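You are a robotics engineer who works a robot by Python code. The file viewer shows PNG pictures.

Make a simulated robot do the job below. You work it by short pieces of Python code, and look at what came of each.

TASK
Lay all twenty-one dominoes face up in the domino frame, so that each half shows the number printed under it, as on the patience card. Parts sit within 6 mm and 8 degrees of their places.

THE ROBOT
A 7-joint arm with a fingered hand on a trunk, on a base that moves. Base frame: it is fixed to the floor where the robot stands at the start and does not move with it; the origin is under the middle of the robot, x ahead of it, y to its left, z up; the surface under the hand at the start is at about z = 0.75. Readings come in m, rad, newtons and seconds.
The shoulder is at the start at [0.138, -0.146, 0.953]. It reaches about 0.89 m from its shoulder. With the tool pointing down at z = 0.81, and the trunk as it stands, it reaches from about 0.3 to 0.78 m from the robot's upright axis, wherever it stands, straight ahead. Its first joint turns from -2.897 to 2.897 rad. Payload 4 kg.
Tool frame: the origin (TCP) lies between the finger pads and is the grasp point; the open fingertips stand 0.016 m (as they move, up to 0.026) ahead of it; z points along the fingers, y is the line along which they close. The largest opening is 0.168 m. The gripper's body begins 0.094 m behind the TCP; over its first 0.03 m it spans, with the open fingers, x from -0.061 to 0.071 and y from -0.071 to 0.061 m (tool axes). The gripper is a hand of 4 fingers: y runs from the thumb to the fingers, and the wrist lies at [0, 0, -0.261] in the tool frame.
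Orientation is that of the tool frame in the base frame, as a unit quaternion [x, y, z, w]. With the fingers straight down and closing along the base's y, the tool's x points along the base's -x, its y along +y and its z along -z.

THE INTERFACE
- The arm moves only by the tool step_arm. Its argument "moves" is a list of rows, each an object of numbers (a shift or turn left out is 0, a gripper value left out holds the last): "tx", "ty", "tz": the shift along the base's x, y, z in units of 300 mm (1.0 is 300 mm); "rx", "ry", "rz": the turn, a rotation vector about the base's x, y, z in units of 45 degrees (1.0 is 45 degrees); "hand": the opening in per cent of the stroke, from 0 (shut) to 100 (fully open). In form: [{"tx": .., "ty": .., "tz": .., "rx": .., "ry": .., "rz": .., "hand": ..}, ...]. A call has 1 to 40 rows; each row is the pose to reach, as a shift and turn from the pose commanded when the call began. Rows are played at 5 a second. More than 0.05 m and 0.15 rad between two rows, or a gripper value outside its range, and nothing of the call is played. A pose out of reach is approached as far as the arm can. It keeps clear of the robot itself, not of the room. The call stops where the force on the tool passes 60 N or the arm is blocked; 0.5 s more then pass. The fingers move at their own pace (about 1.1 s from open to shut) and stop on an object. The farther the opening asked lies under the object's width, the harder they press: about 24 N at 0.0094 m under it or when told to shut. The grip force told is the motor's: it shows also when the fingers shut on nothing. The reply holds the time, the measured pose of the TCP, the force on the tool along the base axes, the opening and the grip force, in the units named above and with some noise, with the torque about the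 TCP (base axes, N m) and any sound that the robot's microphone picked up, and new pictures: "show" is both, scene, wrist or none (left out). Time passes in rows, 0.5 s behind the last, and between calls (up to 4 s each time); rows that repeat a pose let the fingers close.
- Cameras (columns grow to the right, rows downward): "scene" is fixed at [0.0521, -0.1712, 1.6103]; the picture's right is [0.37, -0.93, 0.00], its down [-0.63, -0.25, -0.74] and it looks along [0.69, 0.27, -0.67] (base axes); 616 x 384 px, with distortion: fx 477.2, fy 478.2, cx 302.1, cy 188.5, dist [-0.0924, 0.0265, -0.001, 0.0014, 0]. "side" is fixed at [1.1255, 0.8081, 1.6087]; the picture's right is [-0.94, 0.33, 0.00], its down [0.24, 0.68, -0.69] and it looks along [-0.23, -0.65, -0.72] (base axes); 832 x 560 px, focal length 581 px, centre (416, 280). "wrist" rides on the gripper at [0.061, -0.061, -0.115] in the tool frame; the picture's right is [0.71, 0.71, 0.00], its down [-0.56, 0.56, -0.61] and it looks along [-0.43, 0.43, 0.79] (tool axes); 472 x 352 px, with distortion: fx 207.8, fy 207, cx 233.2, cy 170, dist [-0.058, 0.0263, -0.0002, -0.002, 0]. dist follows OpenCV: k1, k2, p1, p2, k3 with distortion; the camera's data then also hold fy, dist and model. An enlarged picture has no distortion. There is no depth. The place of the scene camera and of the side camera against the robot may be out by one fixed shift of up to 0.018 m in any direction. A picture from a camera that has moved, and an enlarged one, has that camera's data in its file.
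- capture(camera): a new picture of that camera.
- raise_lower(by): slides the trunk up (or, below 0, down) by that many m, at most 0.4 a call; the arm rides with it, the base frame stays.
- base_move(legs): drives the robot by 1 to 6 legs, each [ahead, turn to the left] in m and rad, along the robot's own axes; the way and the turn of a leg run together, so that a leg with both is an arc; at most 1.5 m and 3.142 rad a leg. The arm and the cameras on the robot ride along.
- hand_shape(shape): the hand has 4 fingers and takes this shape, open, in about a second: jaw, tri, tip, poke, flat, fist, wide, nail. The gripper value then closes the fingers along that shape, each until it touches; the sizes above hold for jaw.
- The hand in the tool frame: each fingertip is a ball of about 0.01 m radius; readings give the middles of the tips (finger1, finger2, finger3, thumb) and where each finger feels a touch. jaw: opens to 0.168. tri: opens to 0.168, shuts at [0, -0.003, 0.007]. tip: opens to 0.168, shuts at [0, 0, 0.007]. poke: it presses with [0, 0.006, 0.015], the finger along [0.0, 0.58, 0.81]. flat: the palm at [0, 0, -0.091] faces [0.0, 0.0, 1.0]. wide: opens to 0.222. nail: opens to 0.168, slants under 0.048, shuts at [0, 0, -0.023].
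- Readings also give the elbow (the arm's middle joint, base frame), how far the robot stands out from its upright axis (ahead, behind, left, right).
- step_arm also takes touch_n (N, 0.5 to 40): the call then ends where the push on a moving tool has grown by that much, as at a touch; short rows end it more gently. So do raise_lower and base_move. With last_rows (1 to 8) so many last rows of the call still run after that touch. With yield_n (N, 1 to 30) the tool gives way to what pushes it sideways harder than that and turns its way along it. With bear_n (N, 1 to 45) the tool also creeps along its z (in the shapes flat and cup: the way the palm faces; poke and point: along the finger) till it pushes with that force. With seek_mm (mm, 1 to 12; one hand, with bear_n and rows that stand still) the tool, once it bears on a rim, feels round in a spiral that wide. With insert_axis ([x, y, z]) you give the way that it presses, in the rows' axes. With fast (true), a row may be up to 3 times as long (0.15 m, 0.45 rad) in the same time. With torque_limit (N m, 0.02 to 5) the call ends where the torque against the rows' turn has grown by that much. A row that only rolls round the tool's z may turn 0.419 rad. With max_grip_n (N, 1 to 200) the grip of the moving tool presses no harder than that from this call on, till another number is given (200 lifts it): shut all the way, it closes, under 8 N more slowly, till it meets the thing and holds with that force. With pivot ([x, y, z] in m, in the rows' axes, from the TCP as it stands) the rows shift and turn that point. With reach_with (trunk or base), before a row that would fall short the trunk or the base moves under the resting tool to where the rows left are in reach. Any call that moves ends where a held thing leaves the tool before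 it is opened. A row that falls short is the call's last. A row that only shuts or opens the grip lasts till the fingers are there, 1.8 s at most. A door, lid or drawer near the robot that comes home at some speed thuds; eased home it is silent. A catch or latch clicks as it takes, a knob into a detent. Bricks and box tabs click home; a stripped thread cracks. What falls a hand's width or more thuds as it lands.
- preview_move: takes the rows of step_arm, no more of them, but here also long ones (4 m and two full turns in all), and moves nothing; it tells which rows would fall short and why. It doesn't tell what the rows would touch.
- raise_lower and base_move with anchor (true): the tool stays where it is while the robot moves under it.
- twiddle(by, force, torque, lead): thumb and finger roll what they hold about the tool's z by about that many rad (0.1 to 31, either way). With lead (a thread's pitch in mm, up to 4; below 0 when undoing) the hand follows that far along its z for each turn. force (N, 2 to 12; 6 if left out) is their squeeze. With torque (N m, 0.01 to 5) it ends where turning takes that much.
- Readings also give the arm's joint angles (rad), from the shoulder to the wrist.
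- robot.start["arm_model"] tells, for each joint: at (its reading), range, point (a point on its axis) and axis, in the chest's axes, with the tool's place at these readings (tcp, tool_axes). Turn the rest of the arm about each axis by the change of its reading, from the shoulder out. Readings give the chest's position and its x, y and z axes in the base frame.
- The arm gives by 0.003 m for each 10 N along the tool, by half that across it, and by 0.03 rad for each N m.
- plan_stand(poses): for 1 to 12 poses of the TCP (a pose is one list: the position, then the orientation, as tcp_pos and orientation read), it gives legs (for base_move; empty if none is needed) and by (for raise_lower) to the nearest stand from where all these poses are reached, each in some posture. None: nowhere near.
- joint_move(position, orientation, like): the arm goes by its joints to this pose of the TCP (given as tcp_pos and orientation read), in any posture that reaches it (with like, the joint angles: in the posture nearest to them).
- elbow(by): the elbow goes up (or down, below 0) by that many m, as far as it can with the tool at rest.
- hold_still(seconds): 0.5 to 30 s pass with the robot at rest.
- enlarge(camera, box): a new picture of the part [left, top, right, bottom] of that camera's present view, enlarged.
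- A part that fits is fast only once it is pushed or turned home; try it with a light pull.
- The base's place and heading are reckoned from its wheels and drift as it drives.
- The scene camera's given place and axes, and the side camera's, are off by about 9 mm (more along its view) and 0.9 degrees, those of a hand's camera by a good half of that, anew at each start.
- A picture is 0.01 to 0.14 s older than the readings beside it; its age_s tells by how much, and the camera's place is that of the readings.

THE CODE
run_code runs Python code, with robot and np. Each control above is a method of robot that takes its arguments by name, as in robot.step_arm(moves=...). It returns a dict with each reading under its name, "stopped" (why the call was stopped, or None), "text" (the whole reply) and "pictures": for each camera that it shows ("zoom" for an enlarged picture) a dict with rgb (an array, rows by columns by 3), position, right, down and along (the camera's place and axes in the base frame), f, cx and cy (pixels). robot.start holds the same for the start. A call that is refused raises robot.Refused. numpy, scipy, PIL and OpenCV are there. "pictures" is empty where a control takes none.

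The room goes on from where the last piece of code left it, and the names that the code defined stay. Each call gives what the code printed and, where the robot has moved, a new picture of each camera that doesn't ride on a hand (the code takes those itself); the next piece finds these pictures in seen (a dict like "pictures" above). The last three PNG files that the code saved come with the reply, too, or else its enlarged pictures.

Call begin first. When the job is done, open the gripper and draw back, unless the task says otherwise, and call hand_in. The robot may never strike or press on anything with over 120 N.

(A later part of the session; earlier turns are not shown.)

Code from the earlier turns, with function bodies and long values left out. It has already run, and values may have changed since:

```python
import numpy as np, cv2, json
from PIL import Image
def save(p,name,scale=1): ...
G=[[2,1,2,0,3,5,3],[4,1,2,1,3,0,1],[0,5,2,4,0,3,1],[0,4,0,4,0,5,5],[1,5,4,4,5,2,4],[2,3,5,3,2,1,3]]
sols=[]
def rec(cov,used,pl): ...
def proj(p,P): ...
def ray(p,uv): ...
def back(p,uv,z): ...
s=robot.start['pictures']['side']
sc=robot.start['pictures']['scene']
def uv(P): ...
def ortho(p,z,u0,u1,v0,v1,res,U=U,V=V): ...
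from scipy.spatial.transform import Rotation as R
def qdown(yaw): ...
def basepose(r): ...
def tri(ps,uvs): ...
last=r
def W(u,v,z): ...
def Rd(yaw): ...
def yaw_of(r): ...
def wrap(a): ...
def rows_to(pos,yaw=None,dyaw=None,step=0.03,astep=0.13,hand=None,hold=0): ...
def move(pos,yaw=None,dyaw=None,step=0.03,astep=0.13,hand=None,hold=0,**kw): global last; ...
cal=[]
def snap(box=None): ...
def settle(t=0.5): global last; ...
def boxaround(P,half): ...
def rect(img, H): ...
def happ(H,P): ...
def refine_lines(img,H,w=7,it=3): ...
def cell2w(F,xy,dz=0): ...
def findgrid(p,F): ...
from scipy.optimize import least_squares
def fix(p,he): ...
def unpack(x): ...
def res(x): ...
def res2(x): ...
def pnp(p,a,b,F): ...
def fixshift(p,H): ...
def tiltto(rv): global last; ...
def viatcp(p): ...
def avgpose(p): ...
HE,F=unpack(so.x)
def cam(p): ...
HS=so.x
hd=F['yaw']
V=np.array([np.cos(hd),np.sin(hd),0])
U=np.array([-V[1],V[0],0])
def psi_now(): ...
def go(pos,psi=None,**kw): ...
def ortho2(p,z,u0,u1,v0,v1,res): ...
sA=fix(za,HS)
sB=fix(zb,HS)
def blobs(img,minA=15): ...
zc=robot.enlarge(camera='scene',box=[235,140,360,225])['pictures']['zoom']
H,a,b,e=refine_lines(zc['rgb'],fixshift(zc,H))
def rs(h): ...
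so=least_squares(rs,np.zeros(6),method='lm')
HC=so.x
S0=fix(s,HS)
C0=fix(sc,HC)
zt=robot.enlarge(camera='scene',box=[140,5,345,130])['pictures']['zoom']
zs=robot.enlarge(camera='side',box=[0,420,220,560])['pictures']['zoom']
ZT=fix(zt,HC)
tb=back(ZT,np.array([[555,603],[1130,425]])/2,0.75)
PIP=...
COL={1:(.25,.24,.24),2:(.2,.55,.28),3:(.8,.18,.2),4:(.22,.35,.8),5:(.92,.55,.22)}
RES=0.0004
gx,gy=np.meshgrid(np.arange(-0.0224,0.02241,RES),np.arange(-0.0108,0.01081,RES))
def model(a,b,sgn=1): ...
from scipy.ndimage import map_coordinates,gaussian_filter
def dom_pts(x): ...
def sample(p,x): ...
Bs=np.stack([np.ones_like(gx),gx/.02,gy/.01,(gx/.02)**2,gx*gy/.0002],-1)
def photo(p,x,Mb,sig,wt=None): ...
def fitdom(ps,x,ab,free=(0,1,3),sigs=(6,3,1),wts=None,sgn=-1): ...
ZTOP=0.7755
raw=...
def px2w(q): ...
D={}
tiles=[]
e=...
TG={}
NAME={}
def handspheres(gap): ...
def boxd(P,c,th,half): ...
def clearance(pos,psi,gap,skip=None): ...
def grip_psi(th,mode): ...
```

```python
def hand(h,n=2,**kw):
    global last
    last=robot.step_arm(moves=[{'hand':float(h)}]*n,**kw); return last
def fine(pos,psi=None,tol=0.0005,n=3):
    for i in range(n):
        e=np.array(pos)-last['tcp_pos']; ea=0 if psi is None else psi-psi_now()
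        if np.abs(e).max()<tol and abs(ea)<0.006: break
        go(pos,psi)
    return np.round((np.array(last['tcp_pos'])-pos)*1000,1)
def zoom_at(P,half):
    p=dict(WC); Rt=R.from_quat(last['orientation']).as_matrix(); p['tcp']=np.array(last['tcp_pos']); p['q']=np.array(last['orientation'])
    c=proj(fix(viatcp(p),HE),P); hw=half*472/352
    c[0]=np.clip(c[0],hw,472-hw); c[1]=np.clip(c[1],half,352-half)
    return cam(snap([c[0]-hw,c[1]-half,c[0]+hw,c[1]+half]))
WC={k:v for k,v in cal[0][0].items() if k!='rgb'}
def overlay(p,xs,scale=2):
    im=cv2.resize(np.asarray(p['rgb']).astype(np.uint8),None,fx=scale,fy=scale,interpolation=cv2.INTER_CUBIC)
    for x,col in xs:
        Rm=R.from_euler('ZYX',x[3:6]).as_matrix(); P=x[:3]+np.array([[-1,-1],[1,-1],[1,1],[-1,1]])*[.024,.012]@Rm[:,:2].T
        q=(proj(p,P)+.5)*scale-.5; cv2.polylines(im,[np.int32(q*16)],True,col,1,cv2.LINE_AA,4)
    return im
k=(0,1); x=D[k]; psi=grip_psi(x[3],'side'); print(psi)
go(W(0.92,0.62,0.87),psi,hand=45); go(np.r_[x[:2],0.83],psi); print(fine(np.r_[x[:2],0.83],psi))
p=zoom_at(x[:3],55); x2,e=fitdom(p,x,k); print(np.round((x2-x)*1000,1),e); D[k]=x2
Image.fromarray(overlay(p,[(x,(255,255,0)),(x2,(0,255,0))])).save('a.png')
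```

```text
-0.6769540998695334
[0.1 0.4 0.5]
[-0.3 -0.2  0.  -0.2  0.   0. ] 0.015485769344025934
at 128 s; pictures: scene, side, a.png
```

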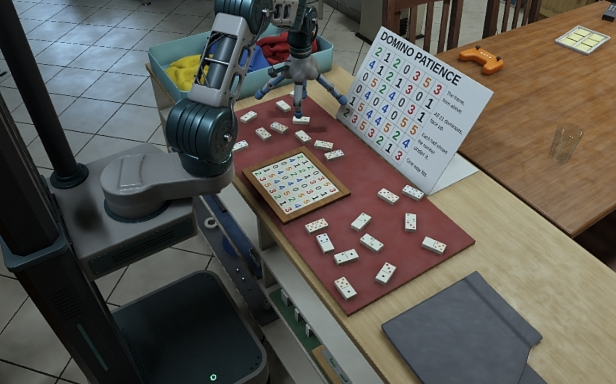

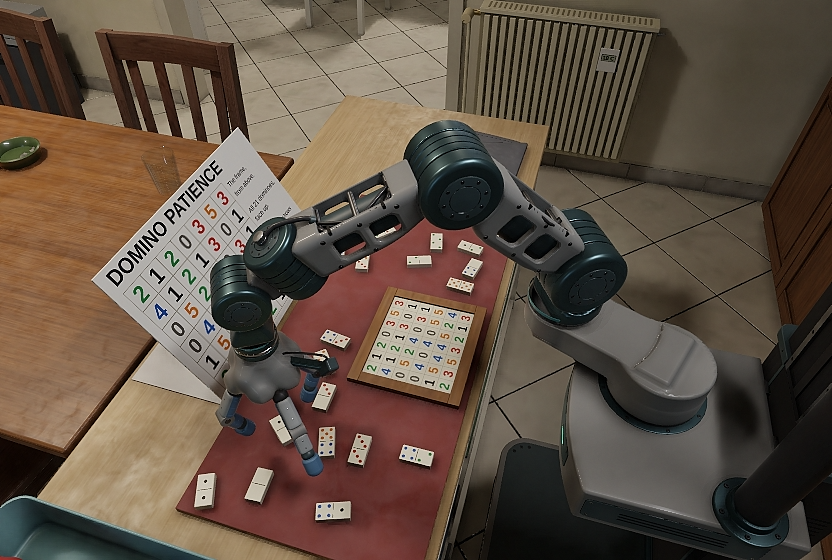

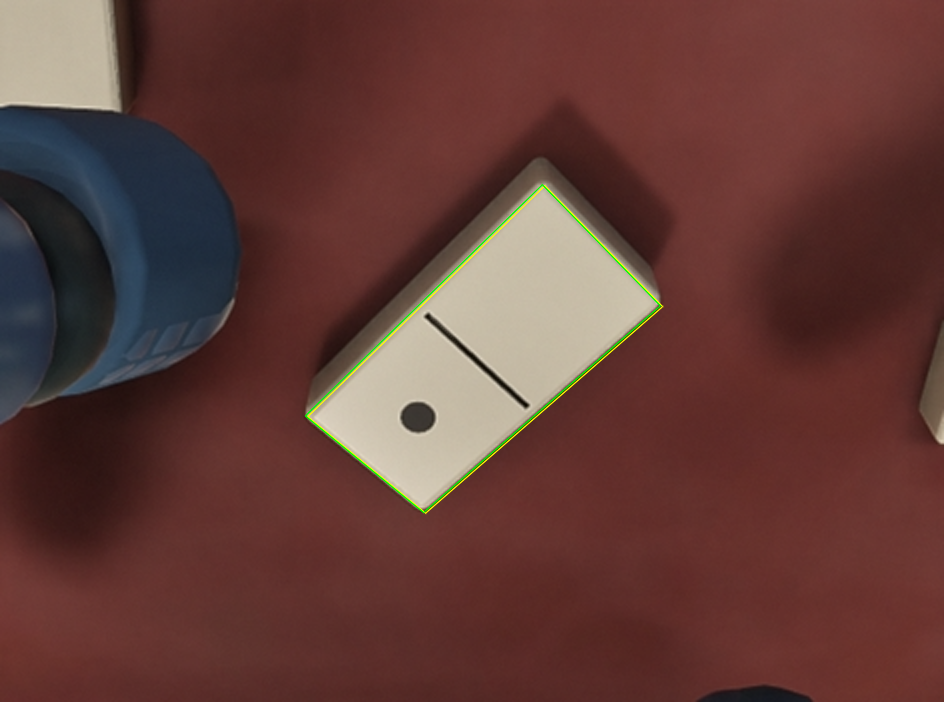

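```python
x=D[k]
go(np.r_[x[:2],0.80],psi,hand=22,hold=1); print(fine(np.r_[x[:2],0.80],psi))
go(np.r_[x[:2],0.789],psi,step=0.005); print(fine(np.r_[x[:2],0.789],psi))
r=go(np.r_[x[:2],0.774],psi,step=0.0015,touch_n=2.5); print(r['text'])
p=zoom_at(x[:3],55)
zz=robot.enlarge(camera='side',box=[230,385,340,460])['pictures']['zoom']; save(zz,'b.png')
Image.fromarray(overlay(p,[(x,(255,255,0))])).save('a.png')
```

```text
[-1.7  3.1  0.2]
[ 0.6 -1.  -0.5]
STOP stopped in row 8: the force on the tool changed by as much as was asked; the commanded pose now lies on the row's line, as far along as the tool got
clock: 134.7
tcp_pos: [1.1448, 0.3009, 0.779]
orientation: [0.61, 0.793, -0.001, 0.0]
ft_force: [-0.8, 0.1, 0.5]
ft_torque: [0.02, 0.01, 0.02]
finger_gap: 0.0377
grip_force: 0.0
shape: tip
fingertips: [[0.1243, -0.0002, -0.0133], [0.0001, 0.0282, 0.0063], [-0.1244, -0.0005, -0.0127], [-0.0002, -0.0285, 0.0067]]
touch: [-, -, -, [-0.0007, -0.0294, 0.0183]]
joint angles: [0.393, -0.934, 0.764, 1.494, -0.002, 0.883, -0.335]
elbow: [0.9013, 0.321, 1.1962]
joints allow a turn about the tool's z of: [3.491, -2.618]
trunk travel left (down, up): [-0.514, 0.076]
robot x, y, heading: [0.5543, 0.5154, -0.621]
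stands out: [0.712, 0.262, 0.267, 0.267]
chest position: [0.5582, 0.513, 1.0297]
chest axes: [[0.8139, -0.581, 0.0], [0.581, 0.8139, -0.0001], [0.0, 0.0, 1.0]]
stopped in row 8: the force on the tool changed by as much as was asked; the commanded pose now lies on the row's line, as far along as the tool got
at 135 s; pictures: scene, side, b.png, a.png
```

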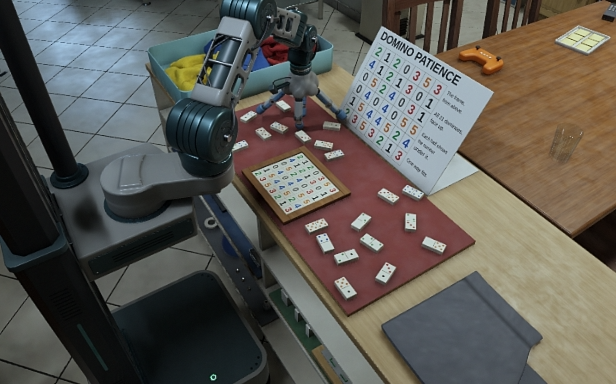

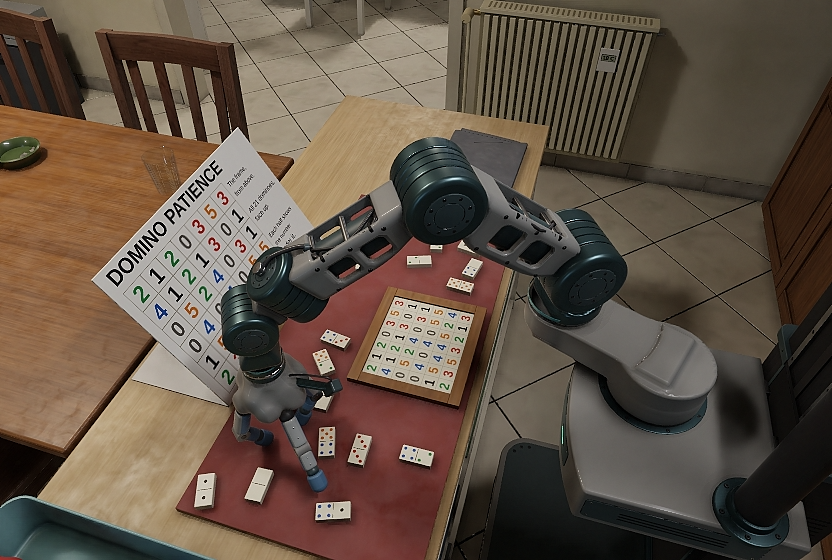

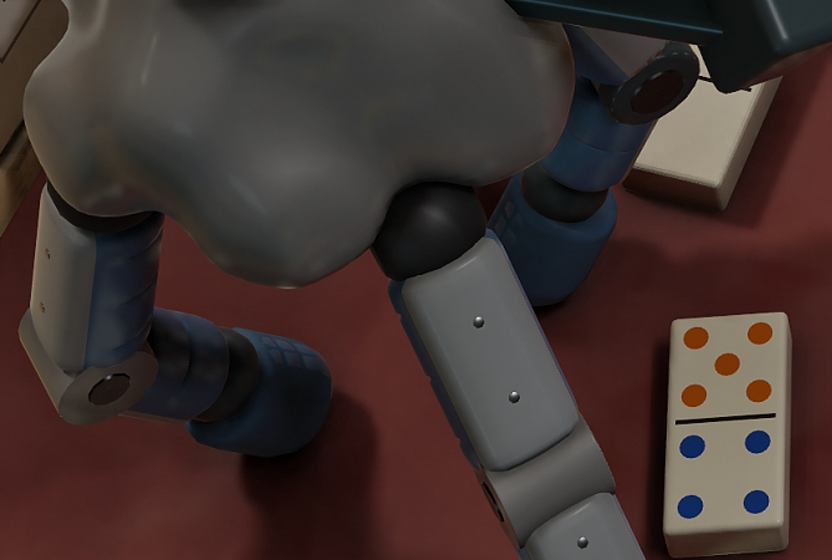

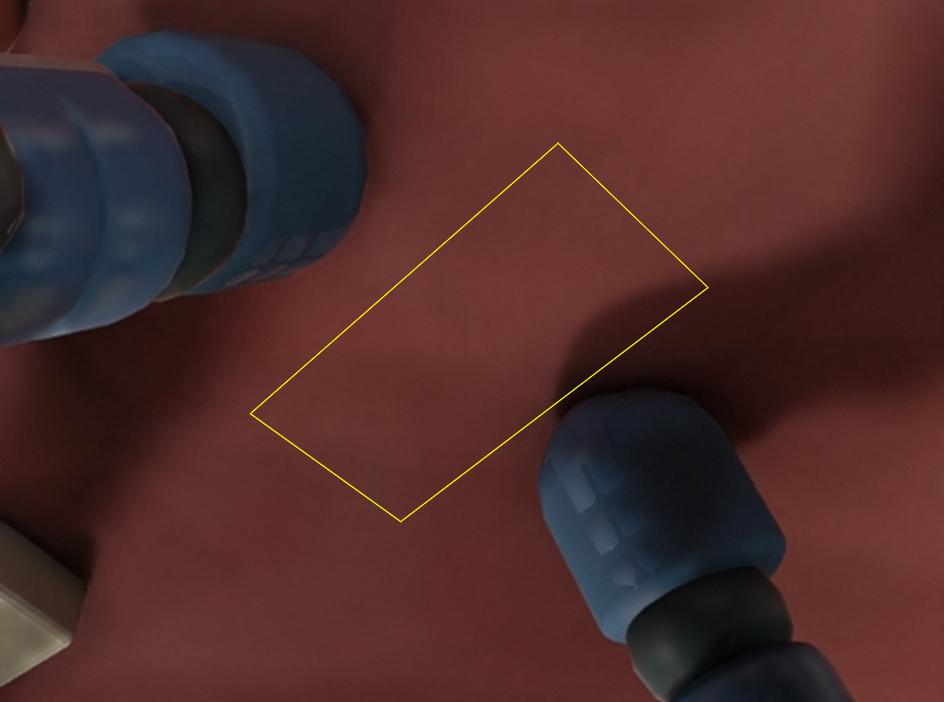

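```python
p0=np.array(last['tcp_pos'])
r=go(p0+[0,0,0.06],step=0.01); print(r['tcp_pos'],r['joint angles'])
zz=robot.enlarge(camera='scene',box=[260,85,380,165])['pictures']['zoom']; save(zz,'b.png',2)
save(snap(),'w.png',2)
print(uv(back(C0,[[331,125]],ZTOP)))
```

```text
[1.1431, 0.3044, 0.8401] [0.38, -0.922, 0.637, 1.484, -0.002, 1.019, -0.335]
[[0.845 0.8   0.776]]
at 136 s; pictures: scene, side, b.png, w.png
```

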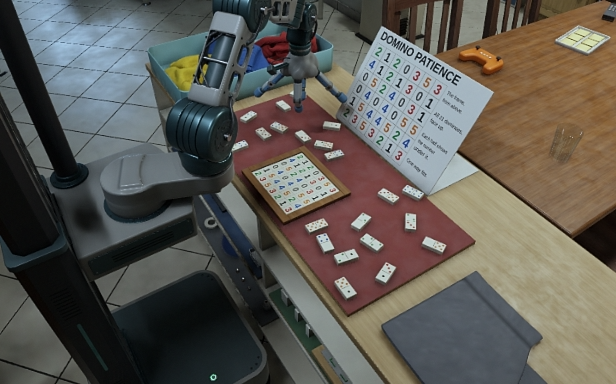

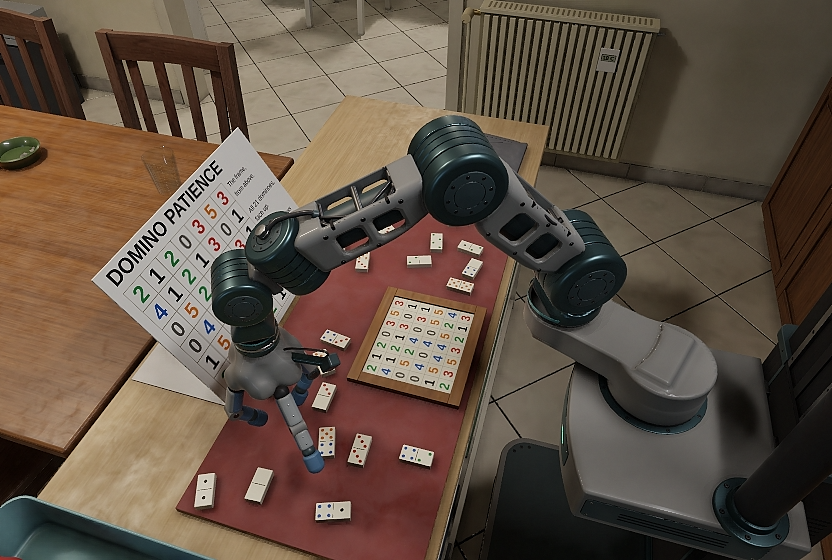

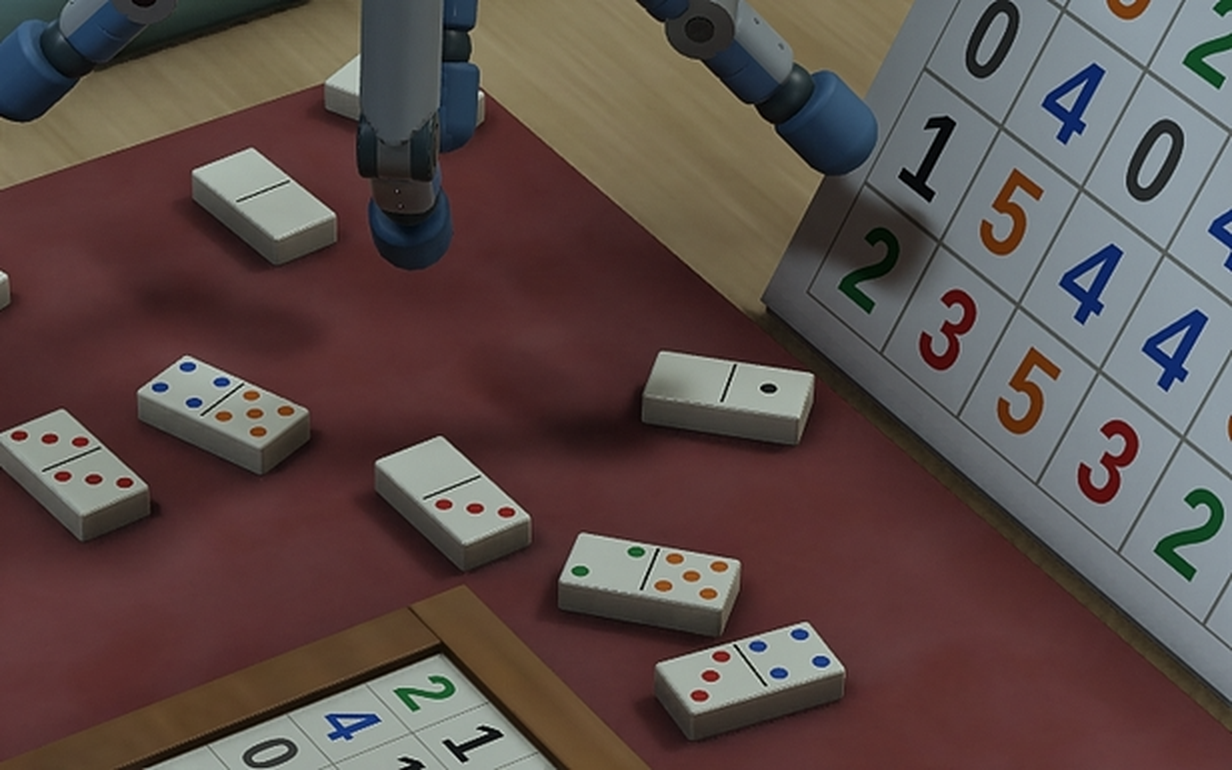

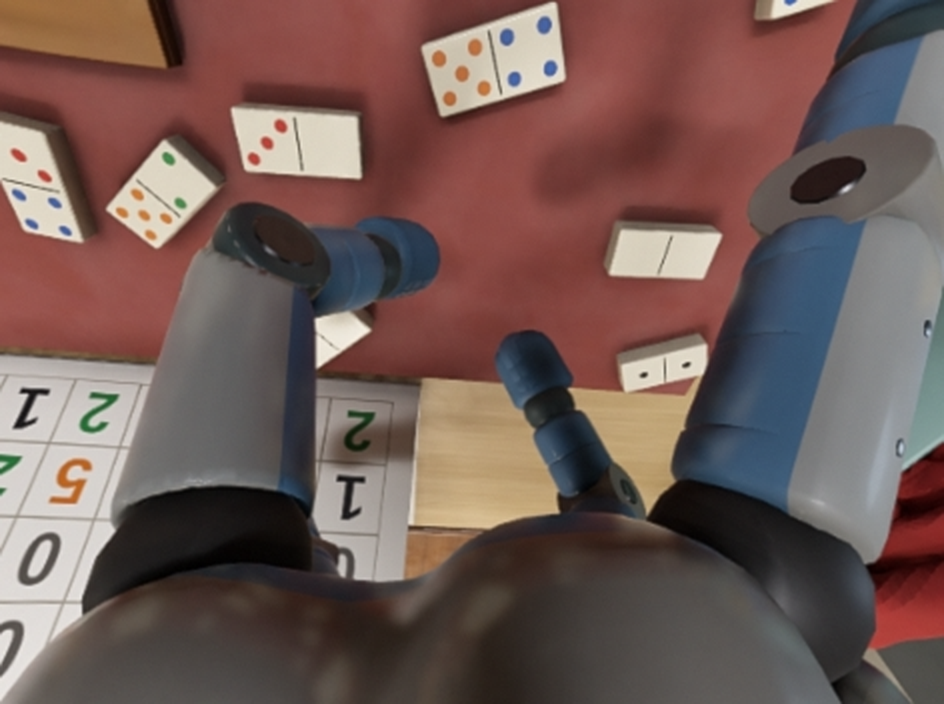

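```python
def rel(d,n=1,**kw):
    global last
    d=np.array(d)/0.3
    last=robot.step_arm(moves=[dict(tx=float(d[0]),ty=float(d[1]),tz=float(d[2]))]*n,**kw); return last
p0=np.array(last['tcp_pos']); cum=np.zeros(3)
for du in (0,0,1,1,1,1,-1,-1,-1,-1,-1,-1,2,2,-4,4):
    d=U*du/1000; cum+=d; r=rel(d); print(du,uv(cum*1000)[0],uv((np.array(r['tcp_pos'])-p0)*1000)[0],r['joint angles'],r['chest position'][2],r['clock'])
for h in (45,22,45,22):
    r=hand(h,1); print(h,r['clock'],r['finger_gap'],r['fingertips'])
```

```text
0 [0. 0. 0.] [ 0.28   0.042 -0.3  ] [0.38, -0.922, 0.637, 1.484, -0.002, 1.021, -0.335] 1.0297 136.5
0 [0. 0. 0.] [ 0.339  0.123 -0.5  ] [0.379, -0.92, 0.637, 1.484, -0.002, 1.021, -0.335] 1.0297 136.8
1 [ 1. -0.  0.] [ 1.475  0.652 -1.   ] [0.377, -0.918, 0.641, 1.48, -0.002, 1.021, -0.335] 1.0297 137.2
1 [ 2. -0.  0.] [ 1.666  1.754 -1.   ] [0.374, -0.916, 0.644, 1.475, -0.002, 1.023, -0.335] 1.0297 137.6
1 [3. 0. 0.] [ 3.013  0.885 -0.7  ] [0.37, -0.915, 0.646, 1.471, -0.002, 1.026, -0.333] 1.0297 138.3
1 [ 4. -0.  0.] [3.182 2.126 0.7  ] [0.37, -0.915, 0.642, 1.473, -0.002, 1.026, -0.332] 1.0297 138.8
-1 [3. 0. 0.] [2.839 2.504 0.   ] [0.368, -0.913, 0.644, 1.47, -0.002, 1.028, -0.333] 1.0297 139.2
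-1 [2. 0. 0.] [ 3.309  1.287 -0.6  ] [0.372, -0.915, 0.642, 1.473, -0.002, 1.025, -0.333] 1.0297 139.6
-1 [1. 0. 0.] [ 0.547  1.585 -0.5  ] [0.374, -0.913, 0.642, 1.475, -0.002, 1.025, -0.335] 1.0297 140.1
-1 [-0.  0.  0.] [-0.94   2.432 -0.7  ] [0.377, -0.915, 0.641, 1.477, -0.002, 1.023, -0.339] 1.0297 140.6
-1 [-1.  0.  0.] [-1.021  2.492 -0.7  ] [0.377, -0.913, 0.641, 1.477, -0.002, 1.023, -0.339] 1.0297 140.9
-1 [-2.  0.  0.] [-3.012  1.475 -0.9  ] [0.379, -0.915, 0.639, 1.48, -0.002, 1.021, -0.34] 1.0297 141.3
2 [-0.  0.  0.] [ 0.496  2.864 -0.7  ] [0.375, -0.915, 0.641, 1.478, -0.002, 1.023, -0.337] 1.0297 142.0
2 [2. 0. 0.] [ 2.573  3.321 -0.2  ] [0.372, -0.911, 0.642, 1.473, -0.002, 1.026, -0.337] 1.0297 142.7
-4 [-2.  0.  0.] [-2.296  1.941  0.3  ] [0.379, -0.915, 0.637, 1.482, -0.002, 1.023, -0.339] 1.0297 143.2
4 [2. 0. 0.] [3.068 1.466 0.5  ] [0.37, -0.911, 0.641, 1.475, -0.002, 1.025, -0.335] 1.0297 143.8
45 144.5 0.0749 [[0.1243, -0.0002, -0.0133], [-0.0004, 0.0478, 0.0078], [-0.1244, -0.0005, -0.0127], [-0.0001, -0.047, 0.0075]]
22 145.9 0.0359 [[0.122, 0.0004, -0.0112], [0.0005, 0.0206, 0.0039], [-0.1216, 0.0001, -0.0117], [0.0, -0.0246, 0.0052]]
45 146.6 0.0757 [[0.1228, 0.0007, -0.0122], [-0.0003, 0.0474, 0.0068], [-0.1227, 0.0002, -0.0121], [-0.0005, -0.0476, 0.0062]]
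22 148.0 0.0371 [[0.1228, 0.0007, -0.0122], [0.0006, 0.0212, 0.0038], [-0.1227, 0.0002, -0.0121], [0.0003, -0.024, 0.0053]]
at 148 s; pictures: scene, side
```

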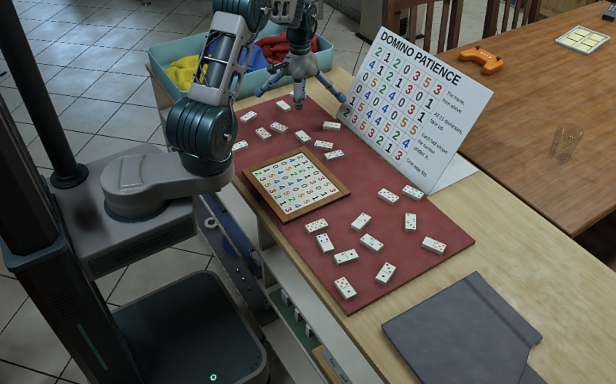

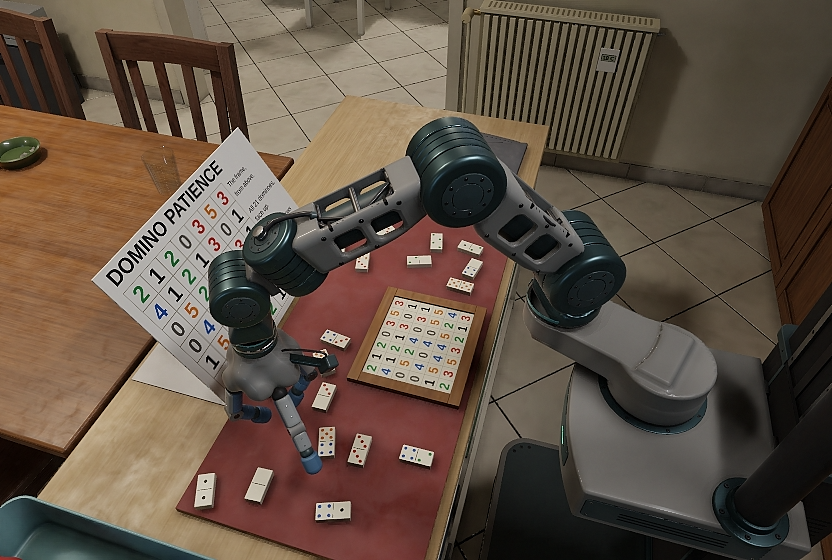

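```python
def show(r): print(r['clock'],r['finger_gap'],r['fingertips'][1],r['fingertips'][3],r['fingertips'][0],r['tcp_pos'])
r=hand(45,5); show(r)
last=robot.step_arm(moves=[dict(tz=0.001,hand=22)]); show(last)
for i in range(10): show(rel([0,0,0]))
print('to 45 with rows'); show(hand(45,5))
last=robot.step_arm(moves=[dict(tz=0.0,hand=h) for h in np.linspace(43,22,10)]); show(last)
for i in range(4): show(rel([0,0,0]))
print('open small'); last=robot.step_arm(moves=[dict(tz=-0.001,hand=26)]); show(last)
for i in range(4): show(rel([0,0,0]))
```

```text
149.5 0.0755 [0.0002, 0.0467, 0.0072] [-0.0004, -0.0469, 0.0075] [0.1241, 0.0001, -0.0133] [1.1459, 0.3055, 0.8407]
151.0 0.0387 [0.0005, 0.0267, 0.0056] [-0.0001, -0.0282, 0.0052] [0.123, 0.0002, -0.0122] [1.1459, 0.3055, 0.8407]
151.4 0.0378 [0.0001, 0.028, 0.0074] [-0.0001, -0.0282, 0.0052] [0.123, 0.0002, -0.0122] [1.1459, 0.3055, 0.8407]
151.7 0.0378 [0.0001, 0.028, 0.0074] [-0.0001, -0.0282, 0.0052] [0.123, 0.0002, -0.0122] [1.1459, 0.3055, 0.8407]
152.0 0.0378 [0.0001, 0.028, 0.0074] [-0.0001, -0.0282, 0.0052] [0.123, 0.0002, -0.0122] [1.1459, 0.3055, 0.8407]
152.3 0.0378 [0.0001, 0.028, 0.0074] [-0.0001, -0.0282, 0.0052] [0.123, 0.0002, -0.0122] [1.1459, 0.3055, 0.8407]
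152.6 0.0378 [0.0001, 0.028, 0.0074] [-0.0001, -0.0282, 0.0052] [0.123, 0.0002, -0.0122] [1.1459, 0.3055, 0.8407]
152.9 0.0378 [0.0001, 0.028, 0.0074] [-0.0001, -0.0282, 0.0052] [0.123, 0.0002, -0.0122] [1.1459, 0.3055, 0.8407]
153.2 0.0378 [0.0001, 0.028, 0.0074] [-0.0001, -0.0282, 0.0052] [0.123, 0.0002, -0.0122] [1.1459, 0.3055, 0.8407]
153.5 0.0378 [0.0001, 0.028, 0.0074] [-0.0001, -0.0282, 0.0052] [0.123, 0.0002, -0.0122] [1.1459, 0.3055, 0.8407]
153.8 0.0378 [0.0001, 0.028, 0.0074] [-0.0001, -0.0282, 0.0052] [0.123, 0.0002, -0.0122] [1.1459, 0.3055, 0.8407]
154.1 0.0378 [0.0001, 0.028, 0.0074] [-0.0001, -0.0282, 0.0052] [0.123, 0.0002, -0.0122] [1.1459, 0.3055, 0.8407]
to 45 with rows
155.7 0.0754 [0.0, 0.0468, 0.0069] [-0.0002, -0.0468, 0.0062] [0.123, 0.0002, -0.0122] [1.1459, 0.3055, 0.8407]
159.2 0.0369 [0.0002, 0.0273, 0.0059] [0.001, -0.0292, 0.0066] [0.1235, -0.0002, -0.0133] [1.1459, 0.3055, 0.8407]
159.6 0.0353 [0.0002, 0.0279, 0.0066] [0.0, -0.0281, 0.0073] [0.1251, -0.0006, -0.0124] [1.1459, 0.3055, 0.8407]
159.9 0.0353 [0.0002, 0.0279, 0.0066] [0.0, -0.0281, 0.0073] [0.1251, -0.0006, -0.0124] [1.1459, 0.3055, 0.8407]
160.2 0.0353 [0.0002, 0.0279, 0.0066] [0.0, -0.0281, 0.0073] [0.1251, -0.0006, -0.0124] [1.1459, 0.3055, 0.8407]
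160.5 0.0353 [0.0002, 0.0279, 0.0066] [0.0, -0.0281, 0.0073] [0.1251, -0.0006, -0.0124] [1.1459, 0.3055, 0.8407]
open small
161.1 0.0417 [-0.0007, 0.0309, 0.0074] [-0.0002, -0.0321, 0.0076] [0.1251, -0.0006, -0.0124] [1.1459, 0.3055, 0.8407]
161.4 0.042 [-0.0007, 0.0309, 0.0074] [-0.0002, -0.0321, 0.0076] [0.1251, -0.0006, -0.0124] [1.1459, 0.3055, 0.8407]
161.7 0.042 [-0.0007, 0.0309, 0.0074] [-0.0002, -0.0321, 0.0076] [0.1251, -0.0006, -0.0124] [1.1459, 0.3055, 0.8407]
162.0 0.042 [-0.0007, 0.0309, 0.0074] [-0.0002, -0.0321, 0.0076] [0.1251, -0.0006, -0.0124] [1.1459, 0.3055, 0.8407]
162.3 0.042 [-0.0007, 0.0309, 0.0074] [-0.0002, -0.0321, 0.0076] [0.1251, -0.0006, -0.0124] [1.1459, 0.3055, 0.8407]
at 162 s; pictures: scene, side
```

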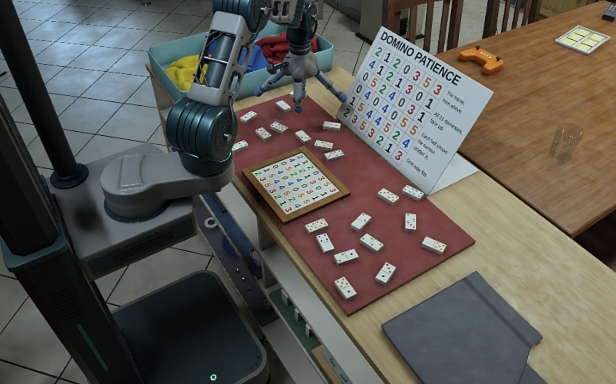

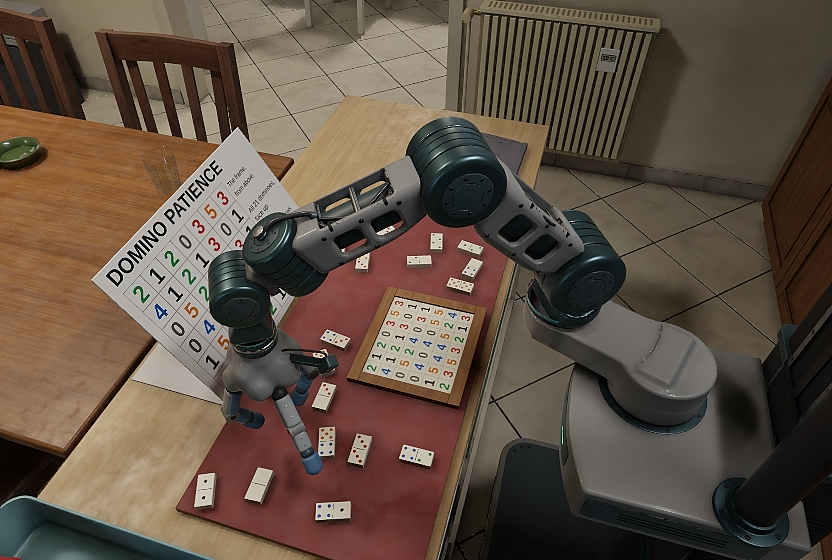

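```python
rel([0,0,0.04]); 
for trial in range(2):
    show(hand(45,5))
    last=robot.step_arm(moves=[dict(tz=(0.1 if trial==0 else -0.1),hand=22)]*(trial+1),show='wrist'); show(last); print(last['fingertips']); ims=[last['pictures']['wrist']['rgb']]
    for i in range(4): 
        show(rel([0,0,0.0],show='wrist')); ims.append(last['pictures']['wrist']['rgb'])
    Image.fromarray(np.hstack(ims[:4]).astype(np.uint8)).save('ab'[trial]+'.png')
```

```text
164.5 0.0738 [0.0004, 0.0469, 0.0073] [0.0003, -0.0485, 0.007] [0.1251, -0.0006, -0.0124] [1.1473, 0.3052, 0.8811]
165.3 0.0395 [-0.0004, 0.0297, 0.0071] [0.0001, -0.0299, 0.007] [0.1251, -0.0006, -0.0124] [1.1446, 0.3056, 0.9102]
[[0.1251, -0.0006, -0.0124], [-0.0004, 0.0297, 0.0071], [-0.1243, -0.0004, -0.0132], [0.0001, -0.0299, 0.007]]
166.0 0.0368 [-0.0003, 0.0272, 0.0056] [0.0005, -0.0281, 0.0069] [0.1234, -0.0001, -0.0131] [1.1447, 0.3056, 0.9101]
166.3 0.0368 [-0.0003, 0.0272, 0.0056] [0.0005, -0.0281, 0.0069] [0.1234, -0.0001, -0.0131] [1.1447, 0.3056, 0.91]
166.6 0.0368 [-0.0003, 0.0272, 0.0056] [0.0005, -0.0281, 0.0069] [0.1234, -0.0001, -0.0131] [1.1447, 0.3056, 0.91]
166.9 0.0368 [-0.0003, 0.0272, 0.0056] [0.0005, -0.0281, 0.0069] [0.1234, -0.0001, -0.0131] [1.1447, 0.3056, 0.91]
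168.5 0.075 [-0.0003, 0.047, 0.0076] [0.0, -0.0478, 0.008] [0.1234, -0.0001, -0.0131] [1.1447, 0.3056, 0.91]
169.4 0.0432 [0.0005, 0.0284, 0.0061] [0.0002, -0.0288, 0.0066] [0.1229, 0.0002, -0.0122] [1.1462, 0.3044, 0.8812]
[[0.1229, 0.0002, -0.0122], [0.0005, 0.0284, 0.0061], [-0.123, 0.0006, -0.0112], [0.0002, -0.0288, 0.0066]]
170.0 0.0379 [-0.0002, 0.0259, 0.0056] [-0.0005, -0.0262, 0.0061] [0.1229, 0.0002, -0.0122] [1.146, 0.3044, 0.8814]
170.3 0.0365 [0.0006, 0.0274, 0.0072] [0.0005, -0.0278, 0.0073] [0.1241, 0.0003, -0.0119] [1.146, 0.3044, 0.8814]
170.6 0.0365 [0.0006, 0.0274, 0.0072] [0.0005, -0.0278, 0.0073] [0.1241, 0.0003, -0.0119] [1.146, 0.3044, 0.8814]
170.9 0.0365 [0.0006, 0.0274, 0.0072] [0.0005, -0.0278, 0.0073] [0.1241, 0.0003, -0.0119] [1.146, 0.3044, 0.8814]
at 171 s; pictures: scene, side, a.png, b.png
```

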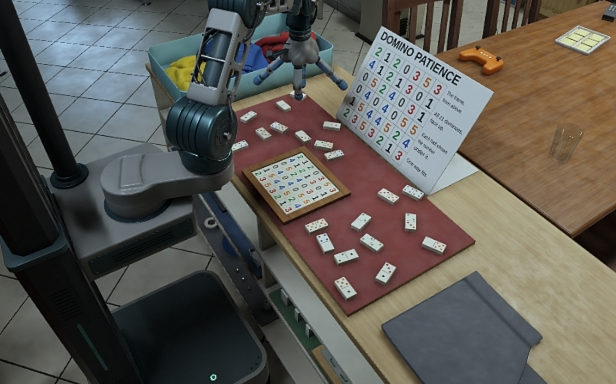

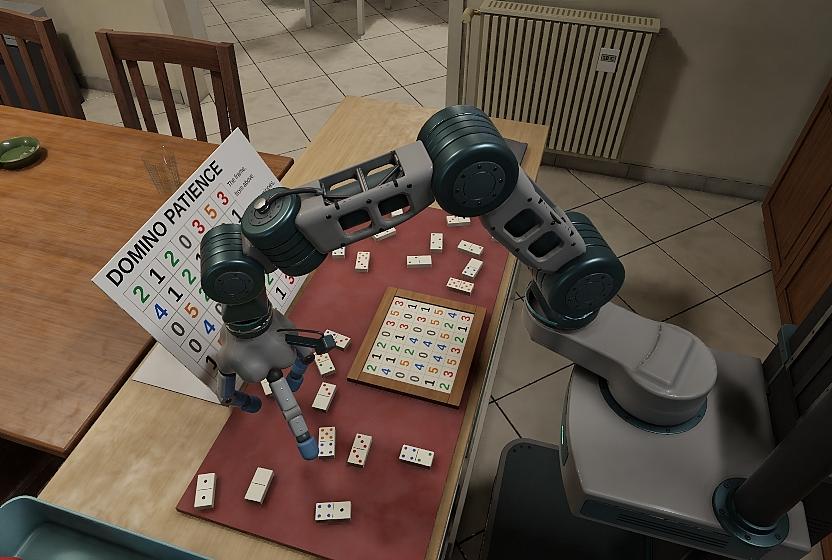

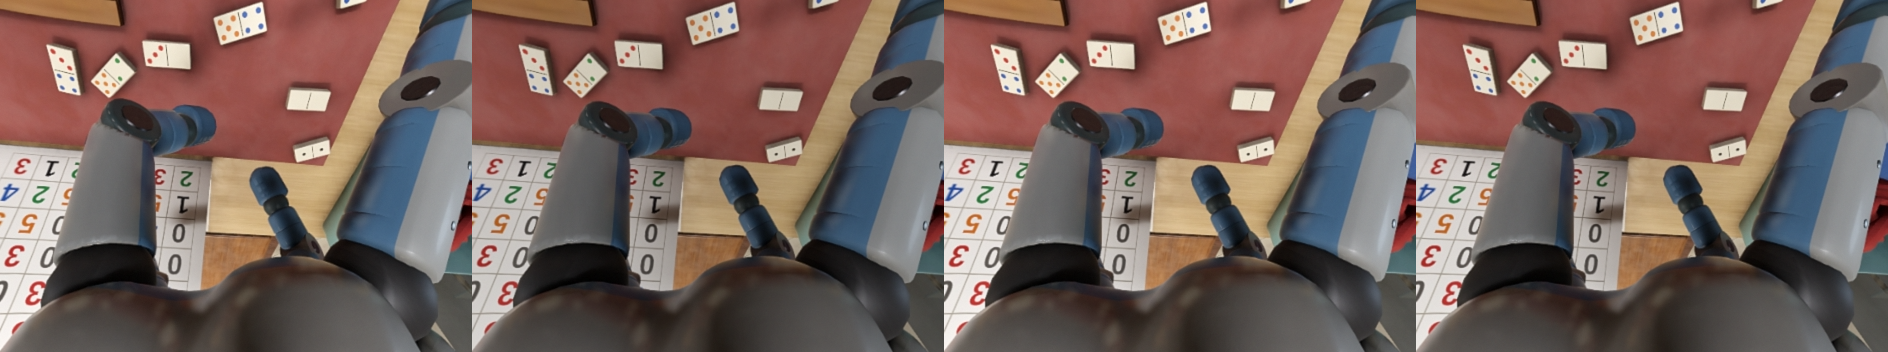

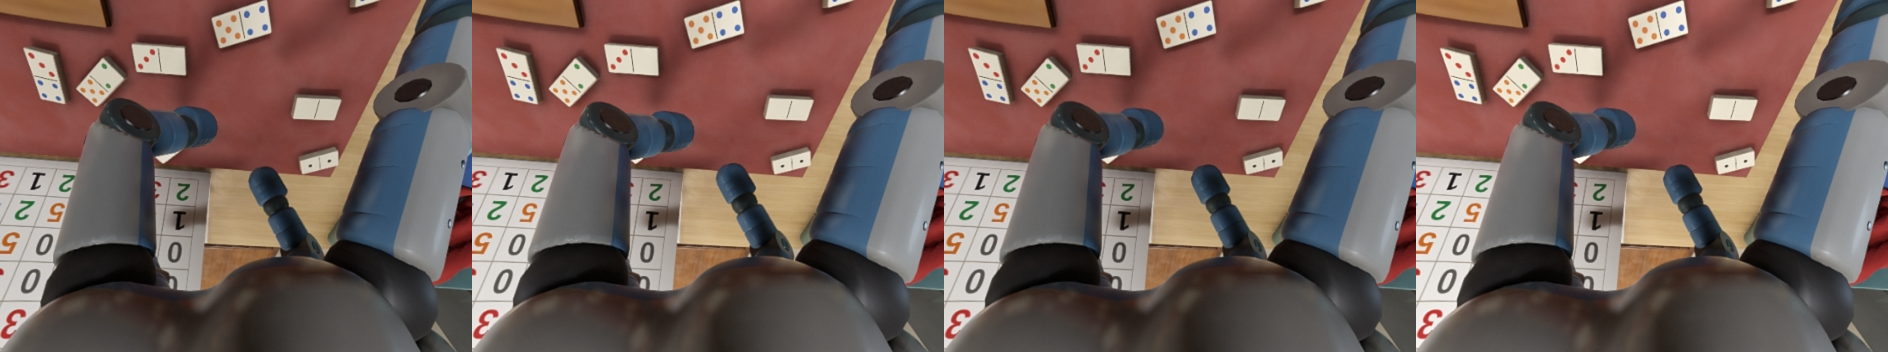

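```python
k=(0,1); Z=fix(zz,HC)
A_,B_=back(Z,np.array([[690,378],[768,388]])/2,ZTOP); x=np.r_[(A_+B_)/2,np.arctan2(*(B_-A_)[1::-1]),0,0]
x,e=fitdom(Z,x,k); D[k]=x; print(uv(x[:3]),np.degrees(wrap(x[3]-hd)),e)
for m,g in (('side',0.036),('end',0.062)): print(m,grip_psi(x[3],m),clearance(np.r_[x[:2],0.779],grip_psi(x[3],m),g,k))
print(np.degrees(wrap(TG[k][3]-hd)))
def fine(pos,psi=None,tol=0.0008,n=3,g=0.7):
    for i in range(n):
        e=np.array(pos)-last['tcp_pos']; ea=0 if psi is None else psi-psi_now()
        if np.abs(e).max()<tol and abs(ea)<0.008: break
        move(np.array(last['tcp_pos'])+g*e,dyaw=g*ea,hold=1)
    return np.round(uv((np.array(last['tcp_pos'])-pos)*1000)[0],1)
psi=grip_psi(x[3],'end')-np.pi
for ps_ in (psi,psi+np.pi): print(ps_,clearance(np.r_[x[:2],0.779],ps_,0.062,k),clearance(np.r_[x[:2],0.83],ps_,0.08,k))
```

```text
[[0.846 0.804 0.776]] -46.13946164400875 0.03788839009695947
side -0.8052855207855885 (-5, 'card')
end 0.7655108060093081 (6, 'card')
-180.0
-2.376081847580485 (6, 'card') (19, 'card')
0.7655108060093081 (6, 'card') (19, 'card')
at 171 s; pictures: none, as the robot has not moved
```

```python
def psi_now():
    j=last['joint angles']; est=-j[6]-j[0]-j[1]-1.553
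    return est+wrap(yaw_of(last)-hd-est)
psi=grip_psi(x[3],'end')
go(W(0.86,0.72,0.88),psi,hand=40); go(np.r_[x[:2],0.835],psi,hold=1); print(fine(np.r_[x[:2],0.835],psi),last['joint angles'],last['finger_gap'])
p=zoom_at(x[:3],55); x2,e=fitdom(p,x,k); print(np.round((x2-x)*1000,1),e); D[k]=x=x2
ims=[overlay(p,[(x,(0,255,0))],1)]
for z in (0.805,0.79):
    go(np.r_[x[:2],z],psi,step=0.008,touch_n=3); settle(); print(uv((np.array(last['tcp_pos'])-np.r_[x[:2],z])*1000),last['joint angles'],last['chest position'],last.get('touch'))
    p=zoom_at(x[:3],55); ims.append(overlay(p,[(x,(0,255,0))],1))
Image.fromarray(np.hstack(ims)).save('a.png')
```

```text
[-1.3 -1.2 -0.2] [0.457, -0.808, 0.773, 1.264, -0.002, 1.108, -1.969] 0.0668
[ 2.1 -0.   0.  -6.   0.   0. ] 0.019009711968759207
[[ 1.071  1.187 -1.7  ]] [0.473, -0.827, 0.845, 1.243, -0.002, 1.056, -1.963] [0.5578, 0.512, 1.0282] None
[[-0.527 -1.487  0.7  ]] [0.476, -0.831, 0.866, 1.257, -0.002, 1.023, -1.963] [0.5578, 0.512, 1.0282] None
at 181 s; pictures: scene, side, a.png
```

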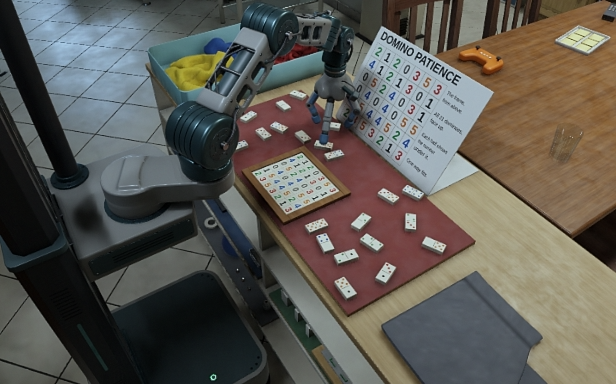

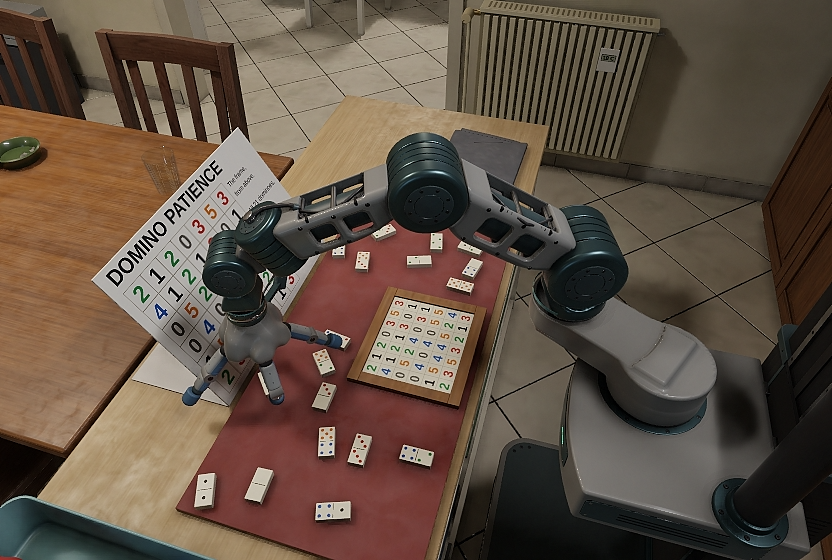

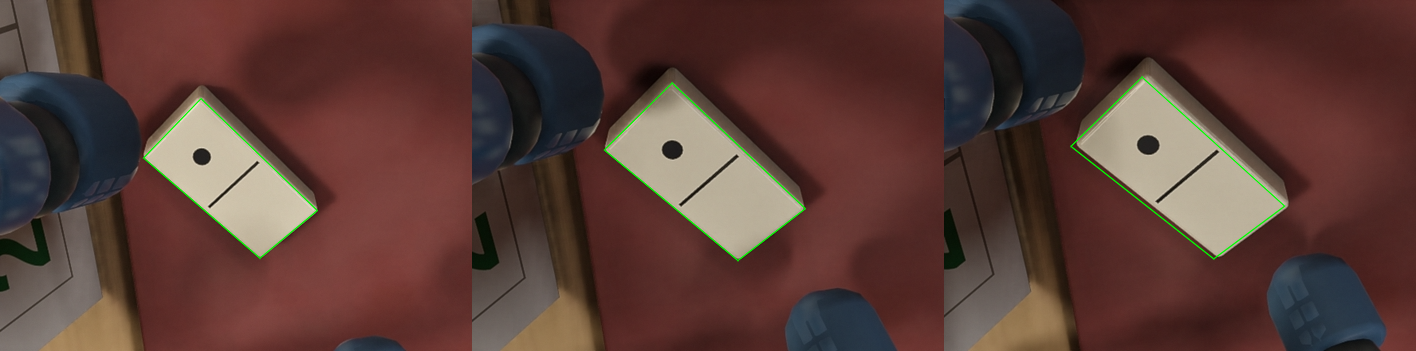

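```python
HET=np.array([-0.00127,0.00127,0.00136,-0.00433,0.0035,0.00406])
def zoomT(P,half):
    p=dict(WC); p['tcp']=np.array(last['tcp_pos']); p['q']=np.array(last['orientation'])
    c=proj(fix(viatcp(p),HET),P); hw=half*472/352
    c[0]=np.clip(c[0],hw,472-hw); c[1]=np.clip(c[1],half,352-half)
    raw_=snap([c[0]-hw,c[1]-half,c[0]+hw,c[1]+half]); q=fix(viatcp(raw_),HET); q['avg']=cam(raw_); return q
def intool(x,p):
    Rt=R.from_quat(p['q']); Rl=Rd(0).inv()
    t=Rt.inv().apply(x[:3]-p['tcp']); Rr=(Rd(0)*Rt.inv()*R.from_euler('ZYX',x[3:6])).as_euler('ZYX')
    return np.r_[t,Rr]
def fromtool(t,r=None):
    r=r or last; Rt=R.from_quat(r['orientation'])
    return np.r_[np.array(r['tcp_pos'])+Rt.apply(t[:3]),(Rt*Rd(0).inv()*R.from_euler('ZYX',t[3:])).as_euler('ZYX')]
def fmt(t): return f"xyz {np.round(t[:3]*1000,1)} ypr {np.round(np.degrees(t[3:]),1)}"
p=zoomT(x[:3],55); x2,e=fitdom(p,x,k,free=range(6)); print(fmt(intool(x2,p)),x2[2],e)
x2,e=fitdom(p,x,k); print(fmt(intool(x2,p)),e)
r=go(np.r_[x2[:2],0.775],psi,step=0.002,touch_n=2.5); print(r['tcp_pos'],r.get('touch'))
p=zoomT(x[:3],55); x2,e=fitdom(p,x,k); print(fmt(intool(x2,p)),e); ims=[overlay(p,[(x2,(0,255,0))],1)]
r=hand(0,3,max_grip_n=5); print(r['text'])
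p=zoomT(x[:3],55); x3,e=fitdom(p,x2,k,free=range(6)); print(fmt(intool(x3,p)),e); ims+=[overlay(p,[(x3,(0,255,0))],1)]
Image.fromarray(np.hstack(ims)).save('a.png')
```

```text
xyz [-0.9  0.4 16.2] ypr [-90.5  -0.7   0.7] 0.7744758776336249 0.018418472327180743
xyz [-0.4 -0.1 15.2] ypr [-90.2  -0.1   0.1] 0.01929365999650954
STOP stopped in row 8: the force on the tool changed by as much as was asked; the commanded pose now lies on the row's line, as far along as the tool got
[1.152, 0.2037, 0.7793] [None, [0.0003, 0.0453, 0.0186], None, None]
xyz [ 0.7 -0.1  3.8] ypr [-90.1   0.2   0. ] 0.020164210548546363
clock: 184.8
tcp_pos: [1.1517, 0.2036, 0.7795]
orientation: [-0.064, 0.998, -0.002, -0.001]
ft_force: [-0.9, -0.6, 1.1]
mean force: [0.12, 0.36, 0.65]
ft_torque: [-0.03, 0.17, -0.02]
finger_gap: 0.0459
grip_force: 4.5
shape: tip
fingertips: [[0.1098, 0.0004, -0.0021], [0.0, 0.0326, 0.0068], [-0.1087, 0.0, -0.0012], [-0.0001, -0.0311, 0.0073]]
touch: [[0.1077, -0.0002, 0.0062], [0.0011, 0.0263, 0.0064], -, [-0.0003, -0.024, 0.0063]]
joint angles: [0.473, -0.834, 0.885, 1.262, 0.01, 0.995, -1.969]
elbow: [0.9025, 0.272, 1.1672]
joints allow a turn about the tool's z of: [5.061, -1.047]
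trunk travel left (down, up): [-0.512, 0.078]
robot x, y, heading: [0.5543, 0.5154, -0.621]
stands out: [0.758, 0.262, 0.267, 0.267]
chest position: [0.5577, 0.5121, 1.0282]
chest axes: [[0.8139, -0.581, 0.0], [0.581, 0.8139, 0.0], [0.0, 0.0, 1.0]]
xyz [-0.9  0.8  6.9] ypr [-90.9  -0.6   1.4] 0.033045469253366745
at 185 s; pictures: scene, side, a.png
```

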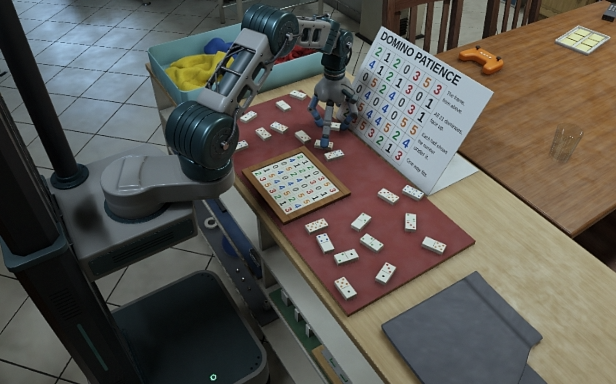

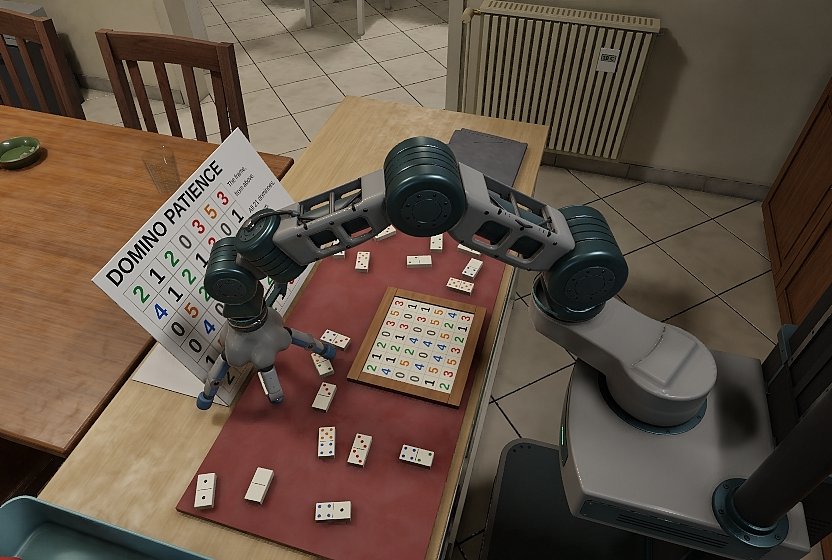

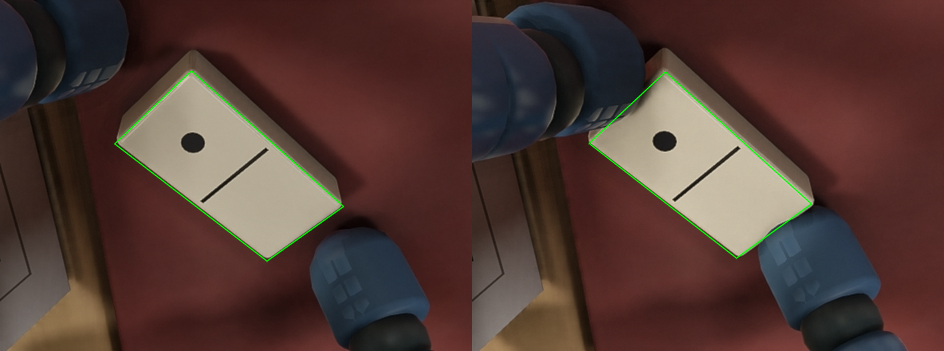

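```python
p0=np.array(last['tcp_pos']); t3=intool(x3,p)
r=go(p0+[0,0,0.012],step=0.004); print(r['finger_gap'],r['grip_force'],r.get('touch'))
r=go(p0+[0,0,0.05],step=0.01); settle(); print(last['text'])
p=zoomT(fromtool(t3)[:3],50); x4,e=fitdom(p,fromtool(t3),k,free=range(6)); t4=intool(x4,p); print(fmt(t4),e)
Image.fromarray(overlay(p,[(x4,(0,255,0))],2)).save('a.png')
zz=robot.enlarge(camera='scene',box=[285,85,375,165])['pictures']['zoom']; save(zz,'b.png',2)
```

```text
0.0459 4.9 [None, [0.0, 0.0261, 0.0069], None, [0.0002, -0.0244, 0.0065]]
clock: 188.2
tcp_pos: [1.1513, 0.2015, 0.83]
orientation: [-0.064, 0.998, 0.002, 0.0]
ft_force: [0.8, 0.1, 1.1]
mean force: [-0.15, 0.15, -0.22]
ft_torque: [-0.02, 0.02, 0.01]
finger_gap: 0.0459
grip_force: 5.0
shape: tip
fingertips: [[0.1067, 0.0, 0.0004], [0.0, 0.0326, 0.0068], [-0.1063, 0.0007, 0.0002], [-0.0001, -0.0311, 0.0073]]
touch: [-, [-0.0003, 0.026, 0.0068], -, [0.0, -0.0238, 0.0066]]
joint angles: [0.463, -0.81, 0.791, 1.244, -0.01, 1.107, -1.963]
elbow: [0.888, 0.2732, 1.1868]
trunk travel left (down, up): [-0.512, 0.078]
robot x, y, heading: [0.5543, 0.5154, -0.621]
stands out: [0.756, 0.262, 0.267, 0.267]
chest position: [0.5578, 0.512, 1.0282]
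chest axes: [[0.8139, -0.581, -0.0001], [0.581, 0.8139, -0.0001], [0.0001, 0.0, 1.0]]
xyz [-1.8  1.7  8.5] ypr [-90.8   1.4   1.3] 0.03190695099170845
at 188 s; pictures: scene, side, a.png, b.png
```

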